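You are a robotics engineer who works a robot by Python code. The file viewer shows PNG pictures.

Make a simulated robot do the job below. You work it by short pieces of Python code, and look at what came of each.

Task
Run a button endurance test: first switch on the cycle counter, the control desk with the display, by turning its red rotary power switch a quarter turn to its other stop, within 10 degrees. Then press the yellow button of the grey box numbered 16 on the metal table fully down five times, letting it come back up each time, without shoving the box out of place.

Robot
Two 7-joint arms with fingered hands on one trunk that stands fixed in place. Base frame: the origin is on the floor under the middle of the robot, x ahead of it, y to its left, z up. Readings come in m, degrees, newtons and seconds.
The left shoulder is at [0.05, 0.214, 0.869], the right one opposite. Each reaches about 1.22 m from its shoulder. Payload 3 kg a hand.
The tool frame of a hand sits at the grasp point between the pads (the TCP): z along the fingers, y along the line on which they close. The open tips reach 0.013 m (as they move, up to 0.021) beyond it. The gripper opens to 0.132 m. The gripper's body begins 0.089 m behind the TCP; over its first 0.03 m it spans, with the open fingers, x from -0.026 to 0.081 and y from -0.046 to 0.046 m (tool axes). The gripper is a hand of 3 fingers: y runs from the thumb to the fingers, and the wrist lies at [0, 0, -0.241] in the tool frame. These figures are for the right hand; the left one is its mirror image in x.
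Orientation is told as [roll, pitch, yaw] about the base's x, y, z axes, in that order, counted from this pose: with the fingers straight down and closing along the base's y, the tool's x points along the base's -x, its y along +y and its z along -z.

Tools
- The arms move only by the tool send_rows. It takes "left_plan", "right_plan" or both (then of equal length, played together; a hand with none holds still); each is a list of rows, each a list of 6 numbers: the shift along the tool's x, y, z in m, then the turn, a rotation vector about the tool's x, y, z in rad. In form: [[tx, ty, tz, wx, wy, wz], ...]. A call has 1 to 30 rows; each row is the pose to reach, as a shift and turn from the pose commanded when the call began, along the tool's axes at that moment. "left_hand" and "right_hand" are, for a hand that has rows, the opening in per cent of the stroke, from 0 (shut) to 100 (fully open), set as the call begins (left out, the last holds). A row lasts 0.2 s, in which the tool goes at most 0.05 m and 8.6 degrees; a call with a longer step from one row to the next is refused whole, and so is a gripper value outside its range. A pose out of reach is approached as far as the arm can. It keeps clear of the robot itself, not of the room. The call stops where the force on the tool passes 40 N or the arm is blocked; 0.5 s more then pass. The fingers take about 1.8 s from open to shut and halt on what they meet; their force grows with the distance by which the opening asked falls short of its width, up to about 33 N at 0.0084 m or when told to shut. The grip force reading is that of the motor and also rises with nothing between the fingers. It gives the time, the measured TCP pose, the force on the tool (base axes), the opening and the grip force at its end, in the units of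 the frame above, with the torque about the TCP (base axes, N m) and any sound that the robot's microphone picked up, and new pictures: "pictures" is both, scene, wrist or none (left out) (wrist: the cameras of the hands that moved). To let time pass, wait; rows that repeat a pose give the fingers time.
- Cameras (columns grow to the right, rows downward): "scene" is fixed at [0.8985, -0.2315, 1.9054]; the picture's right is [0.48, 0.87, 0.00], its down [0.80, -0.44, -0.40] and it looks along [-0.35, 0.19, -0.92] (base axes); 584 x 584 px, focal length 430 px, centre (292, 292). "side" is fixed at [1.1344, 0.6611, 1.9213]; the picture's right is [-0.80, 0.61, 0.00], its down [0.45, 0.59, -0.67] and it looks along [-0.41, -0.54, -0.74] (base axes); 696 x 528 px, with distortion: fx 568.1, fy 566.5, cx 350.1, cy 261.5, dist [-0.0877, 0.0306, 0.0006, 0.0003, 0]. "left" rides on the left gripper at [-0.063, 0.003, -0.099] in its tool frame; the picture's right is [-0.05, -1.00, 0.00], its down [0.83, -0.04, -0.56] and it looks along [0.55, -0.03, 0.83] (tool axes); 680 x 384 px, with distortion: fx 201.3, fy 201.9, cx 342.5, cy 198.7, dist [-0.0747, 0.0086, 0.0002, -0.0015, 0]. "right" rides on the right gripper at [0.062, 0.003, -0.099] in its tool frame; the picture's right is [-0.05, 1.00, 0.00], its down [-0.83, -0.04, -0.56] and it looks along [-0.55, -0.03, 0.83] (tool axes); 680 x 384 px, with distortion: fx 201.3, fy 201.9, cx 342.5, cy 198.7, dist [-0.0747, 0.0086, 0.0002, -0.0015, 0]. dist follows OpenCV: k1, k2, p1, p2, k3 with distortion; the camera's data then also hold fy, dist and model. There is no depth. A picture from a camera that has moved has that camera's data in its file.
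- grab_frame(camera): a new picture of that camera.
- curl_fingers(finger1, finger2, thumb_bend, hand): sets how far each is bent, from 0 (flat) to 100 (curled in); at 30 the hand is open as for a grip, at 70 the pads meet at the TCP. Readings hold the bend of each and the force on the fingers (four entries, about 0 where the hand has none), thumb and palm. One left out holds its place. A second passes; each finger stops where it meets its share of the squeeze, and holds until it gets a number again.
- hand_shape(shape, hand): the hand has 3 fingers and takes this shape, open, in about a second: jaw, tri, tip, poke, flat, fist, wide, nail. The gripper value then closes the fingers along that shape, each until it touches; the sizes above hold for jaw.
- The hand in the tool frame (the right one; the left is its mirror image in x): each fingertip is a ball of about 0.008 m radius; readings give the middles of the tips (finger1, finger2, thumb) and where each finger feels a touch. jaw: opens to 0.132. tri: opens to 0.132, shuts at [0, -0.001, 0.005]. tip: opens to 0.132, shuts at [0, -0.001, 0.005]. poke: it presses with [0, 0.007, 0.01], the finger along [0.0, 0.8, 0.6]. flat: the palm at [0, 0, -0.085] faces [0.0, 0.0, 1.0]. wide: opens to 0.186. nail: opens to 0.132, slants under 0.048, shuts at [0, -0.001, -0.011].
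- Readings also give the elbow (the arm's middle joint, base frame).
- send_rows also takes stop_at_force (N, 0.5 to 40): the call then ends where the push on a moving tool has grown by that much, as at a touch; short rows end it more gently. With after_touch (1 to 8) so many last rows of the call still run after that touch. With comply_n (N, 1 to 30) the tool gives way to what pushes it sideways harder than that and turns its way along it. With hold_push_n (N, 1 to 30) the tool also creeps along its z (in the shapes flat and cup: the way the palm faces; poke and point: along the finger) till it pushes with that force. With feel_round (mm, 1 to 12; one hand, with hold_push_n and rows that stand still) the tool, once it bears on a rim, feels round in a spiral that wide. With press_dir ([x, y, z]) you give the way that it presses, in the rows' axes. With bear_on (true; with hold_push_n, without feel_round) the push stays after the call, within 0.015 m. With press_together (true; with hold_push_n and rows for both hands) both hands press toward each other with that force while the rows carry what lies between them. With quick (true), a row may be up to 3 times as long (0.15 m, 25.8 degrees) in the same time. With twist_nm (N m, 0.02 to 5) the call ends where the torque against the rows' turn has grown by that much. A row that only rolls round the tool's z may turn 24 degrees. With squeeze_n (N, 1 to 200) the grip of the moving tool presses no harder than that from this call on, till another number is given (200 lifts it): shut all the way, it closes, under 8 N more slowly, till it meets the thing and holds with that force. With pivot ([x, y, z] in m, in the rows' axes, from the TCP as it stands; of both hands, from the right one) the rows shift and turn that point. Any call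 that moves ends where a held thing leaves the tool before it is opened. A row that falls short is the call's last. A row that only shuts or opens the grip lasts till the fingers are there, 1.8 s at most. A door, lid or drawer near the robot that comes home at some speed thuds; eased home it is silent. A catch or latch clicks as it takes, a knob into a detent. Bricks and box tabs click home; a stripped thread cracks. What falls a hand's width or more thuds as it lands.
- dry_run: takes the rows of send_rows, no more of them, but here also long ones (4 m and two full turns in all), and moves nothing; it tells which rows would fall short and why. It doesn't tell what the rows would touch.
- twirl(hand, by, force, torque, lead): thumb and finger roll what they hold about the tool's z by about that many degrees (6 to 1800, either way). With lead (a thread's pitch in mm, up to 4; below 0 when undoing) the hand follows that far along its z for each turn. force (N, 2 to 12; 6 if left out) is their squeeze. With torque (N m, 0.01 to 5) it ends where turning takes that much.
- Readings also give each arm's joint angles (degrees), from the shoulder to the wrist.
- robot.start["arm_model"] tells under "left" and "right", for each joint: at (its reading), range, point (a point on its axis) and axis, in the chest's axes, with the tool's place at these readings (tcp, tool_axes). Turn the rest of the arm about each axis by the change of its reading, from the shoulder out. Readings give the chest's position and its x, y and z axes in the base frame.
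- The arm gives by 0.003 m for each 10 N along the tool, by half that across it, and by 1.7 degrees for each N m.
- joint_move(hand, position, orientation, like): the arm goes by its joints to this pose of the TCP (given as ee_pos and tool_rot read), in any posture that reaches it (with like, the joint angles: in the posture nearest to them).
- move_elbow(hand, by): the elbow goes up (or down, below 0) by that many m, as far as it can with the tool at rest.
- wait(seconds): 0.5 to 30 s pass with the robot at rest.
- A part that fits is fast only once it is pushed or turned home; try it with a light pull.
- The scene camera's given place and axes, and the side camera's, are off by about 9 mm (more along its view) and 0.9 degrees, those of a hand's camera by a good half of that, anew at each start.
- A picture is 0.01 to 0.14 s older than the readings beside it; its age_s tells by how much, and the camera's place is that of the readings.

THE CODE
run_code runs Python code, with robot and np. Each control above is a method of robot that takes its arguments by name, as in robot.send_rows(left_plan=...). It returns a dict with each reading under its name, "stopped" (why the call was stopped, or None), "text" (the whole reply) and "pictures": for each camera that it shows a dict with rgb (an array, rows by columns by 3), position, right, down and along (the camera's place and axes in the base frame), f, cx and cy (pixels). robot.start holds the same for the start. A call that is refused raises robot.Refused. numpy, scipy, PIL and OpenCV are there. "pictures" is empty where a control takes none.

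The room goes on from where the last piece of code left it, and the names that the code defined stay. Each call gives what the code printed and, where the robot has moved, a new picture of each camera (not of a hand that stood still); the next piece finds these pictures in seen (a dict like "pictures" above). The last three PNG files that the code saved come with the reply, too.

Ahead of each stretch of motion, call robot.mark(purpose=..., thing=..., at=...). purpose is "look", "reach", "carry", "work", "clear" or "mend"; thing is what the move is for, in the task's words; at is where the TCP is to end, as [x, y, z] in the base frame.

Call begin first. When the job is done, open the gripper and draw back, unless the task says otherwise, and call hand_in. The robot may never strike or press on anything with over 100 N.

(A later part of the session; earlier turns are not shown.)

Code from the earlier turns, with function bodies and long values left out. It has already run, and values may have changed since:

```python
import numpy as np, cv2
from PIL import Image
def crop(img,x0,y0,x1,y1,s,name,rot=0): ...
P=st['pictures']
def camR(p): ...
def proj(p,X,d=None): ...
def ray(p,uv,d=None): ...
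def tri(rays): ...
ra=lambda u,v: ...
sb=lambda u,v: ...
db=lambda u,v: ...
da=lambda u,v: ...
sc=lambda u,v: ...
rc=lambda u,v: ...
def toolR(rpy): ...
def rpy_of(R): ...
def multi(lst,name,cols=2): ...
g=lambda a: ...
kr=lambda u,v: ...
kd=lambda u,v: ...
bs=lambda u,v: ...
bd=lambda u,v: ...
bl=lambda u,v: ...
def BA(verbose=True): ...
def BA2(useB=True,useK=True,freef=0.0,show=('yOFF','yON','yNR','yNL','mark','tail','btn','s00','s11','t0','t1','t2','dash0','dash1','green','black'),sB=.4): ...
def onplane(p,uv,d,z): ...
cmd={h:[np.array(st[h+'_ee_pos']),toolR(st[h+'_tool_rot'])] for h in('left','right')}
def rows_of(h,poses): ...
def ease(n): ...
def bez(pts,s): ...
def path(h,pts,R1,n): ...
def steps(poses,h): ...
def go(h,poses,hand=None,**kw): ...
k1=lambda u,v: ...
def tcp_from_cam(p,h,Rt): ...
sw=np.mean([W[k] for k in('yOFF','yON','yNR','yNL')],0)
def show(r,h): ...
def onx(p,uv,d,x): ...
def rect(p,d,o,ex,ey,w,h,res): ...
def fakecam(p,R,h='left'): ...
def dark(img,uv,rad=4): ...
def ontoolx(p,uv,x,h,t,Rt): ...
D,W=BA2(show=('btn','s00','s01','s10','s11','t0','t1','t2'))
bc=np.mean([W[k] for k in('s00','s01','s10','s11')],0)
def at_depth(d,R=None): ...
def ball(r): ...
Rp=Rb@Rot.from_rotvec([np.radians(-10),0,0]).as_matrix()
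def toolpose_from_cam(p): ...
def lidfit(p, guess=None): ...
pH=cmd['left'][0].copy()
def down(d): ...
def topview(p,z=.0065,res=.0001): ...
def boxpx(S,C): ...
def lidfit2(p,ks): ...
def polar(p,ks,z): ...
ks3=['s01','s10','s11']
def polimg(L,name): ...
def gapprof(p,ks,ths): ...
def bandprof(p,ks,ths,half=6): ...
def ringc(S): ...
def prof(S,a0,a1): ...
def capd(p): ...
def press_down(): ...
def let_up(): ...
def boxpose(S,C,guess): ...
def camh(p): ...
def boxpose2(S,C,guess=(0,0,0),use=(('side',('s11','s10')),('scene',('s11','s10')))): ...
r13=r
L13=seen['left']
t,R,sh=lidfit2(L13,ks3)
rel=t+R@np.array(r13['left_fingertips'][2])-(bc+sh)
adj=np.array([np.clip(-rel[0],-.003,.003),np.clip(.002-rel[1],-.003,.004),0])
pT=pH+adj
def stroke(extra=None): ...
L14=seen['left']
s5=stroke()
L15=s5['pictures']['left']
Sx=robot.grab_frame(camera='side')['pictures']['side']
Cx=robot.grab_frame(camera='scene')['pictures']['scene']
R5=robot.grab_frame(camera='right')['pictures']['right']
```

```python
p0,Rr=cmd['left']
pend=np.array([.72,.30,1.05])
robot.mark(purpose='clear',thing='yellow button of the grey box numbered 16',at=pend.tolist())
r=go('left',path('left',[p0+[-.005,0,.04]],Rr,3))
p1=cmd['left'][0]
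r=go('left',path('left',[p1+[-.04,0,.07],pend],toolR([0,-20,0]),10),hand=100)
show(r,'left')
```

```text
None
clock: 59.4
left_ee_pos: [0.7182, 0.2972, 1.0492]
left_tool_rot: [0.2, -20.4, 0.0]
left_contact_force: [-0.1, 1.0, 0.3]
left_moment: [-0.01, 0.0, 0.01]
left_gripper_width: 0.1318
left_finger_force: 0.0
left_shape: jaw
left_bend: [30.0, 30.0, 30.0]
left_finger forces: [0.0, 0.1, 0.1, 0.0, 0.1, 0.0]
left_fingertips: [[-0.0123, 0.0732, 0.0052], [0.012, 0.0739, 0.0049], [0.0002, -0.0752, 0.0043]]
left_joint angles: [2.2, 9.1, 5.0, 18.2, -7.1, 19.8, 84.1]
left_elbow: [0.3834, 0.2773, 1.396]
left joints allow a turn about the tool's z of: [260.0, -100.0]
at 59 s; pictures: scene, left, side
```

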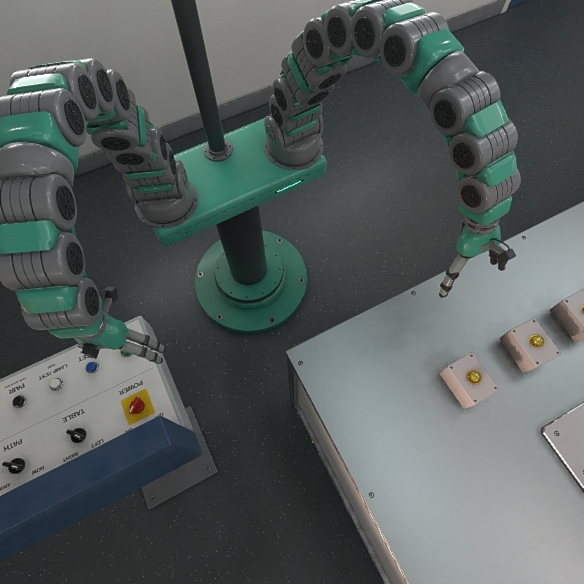

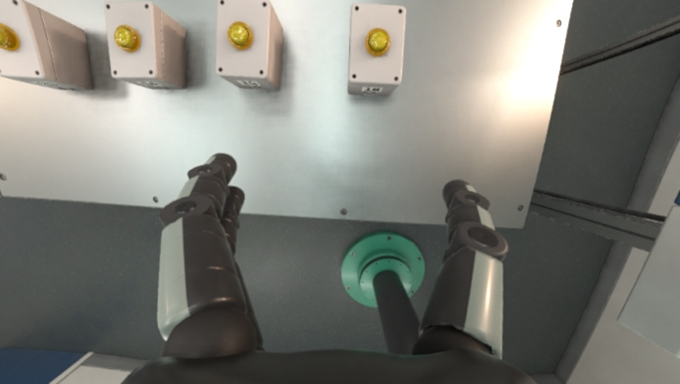

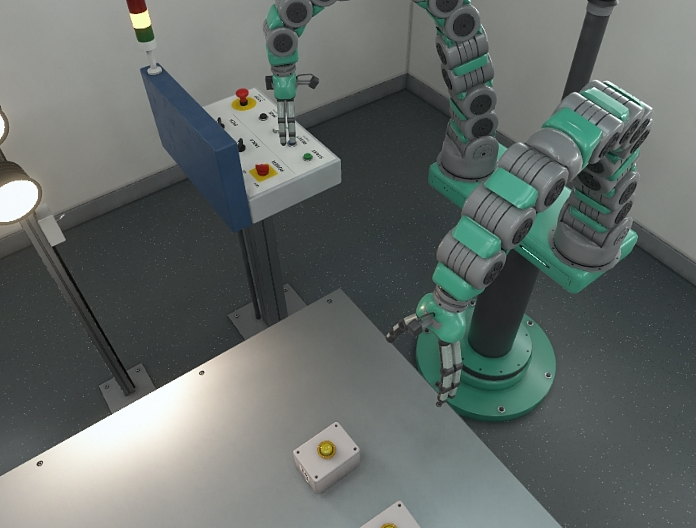

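```python
Sx=seen['side']; Cx=seen['scene']
print('box',boxpose2(Sx,Cx,use=(('side',('s00','s01','s11','s10')),('scene',('s00','s01','s11','s10')))),'start',boxpose2(P['side'],P['scene'],use=(('side',('s00','s01','s11','s10')),('scene',('s00','s01','s11','s10')))))
multi([(P['side']['rgb'],290,415,365,490,7),(Sx['rgb'],290,415,365,490,7),(P['scene']['rgb'],430,280,584,434,3.4),(Cx['rgb'],430,280,584,434,3.4)],'a.png')
a=rect(Cx,D['scene'],[sw[0]+.045,sw[1]+.045,W['mark'][2]],[0,-1,0],[-1,0,0],.09,.09,.0002)
b=rect(P['scene'],D['scene'],[sw[0]+.045,sw[1]+.045,W['mark'][2]],[0,-1,0],[-1,0,0],.09,.09,.0002)
Image.fromarray(np.hstack([b,a])).save('b.png')
```

```text
box (array([ 0.7, -0.9]), np.float64(0.6), np.float64(0.3)) start (array([0.2, 0.1]), np.float64(-0.0), np.float64(0.2))
at 59 s; pictures: a.png, b.png
```

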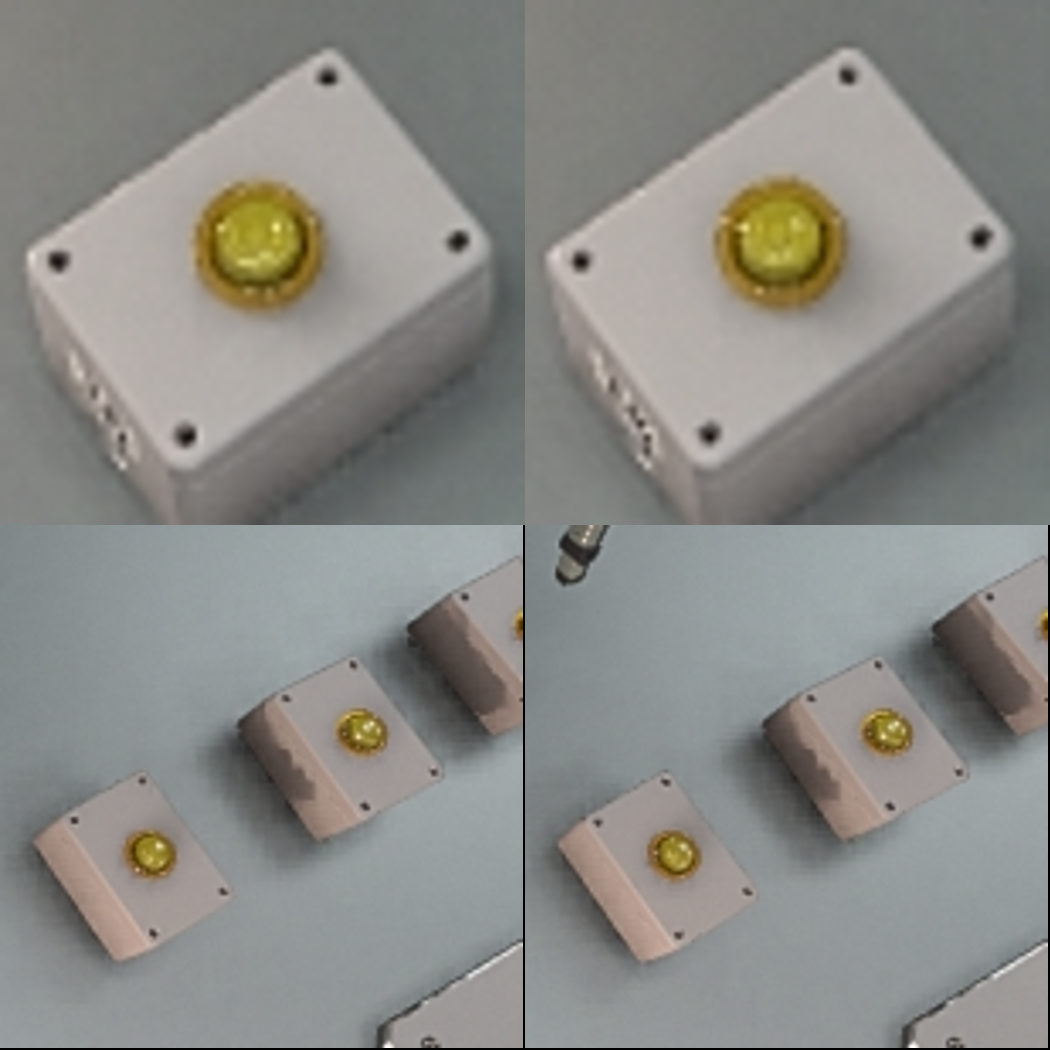

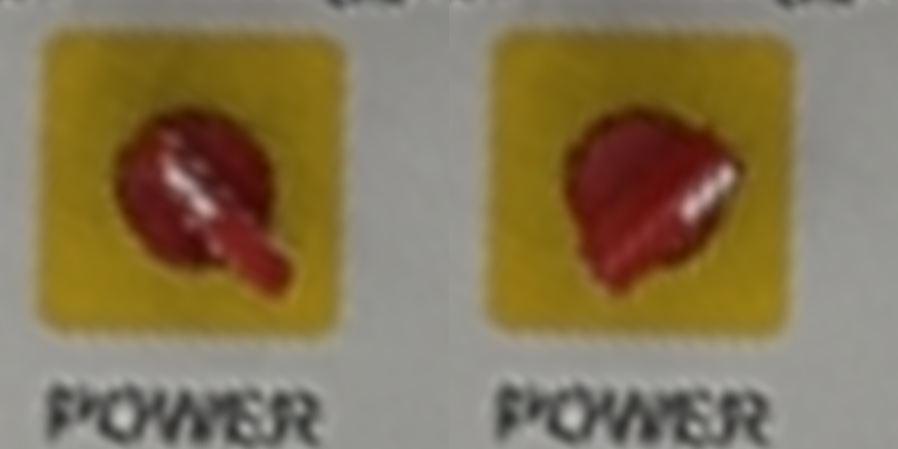

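Request:
hand_in()

```text
Handed in.
```

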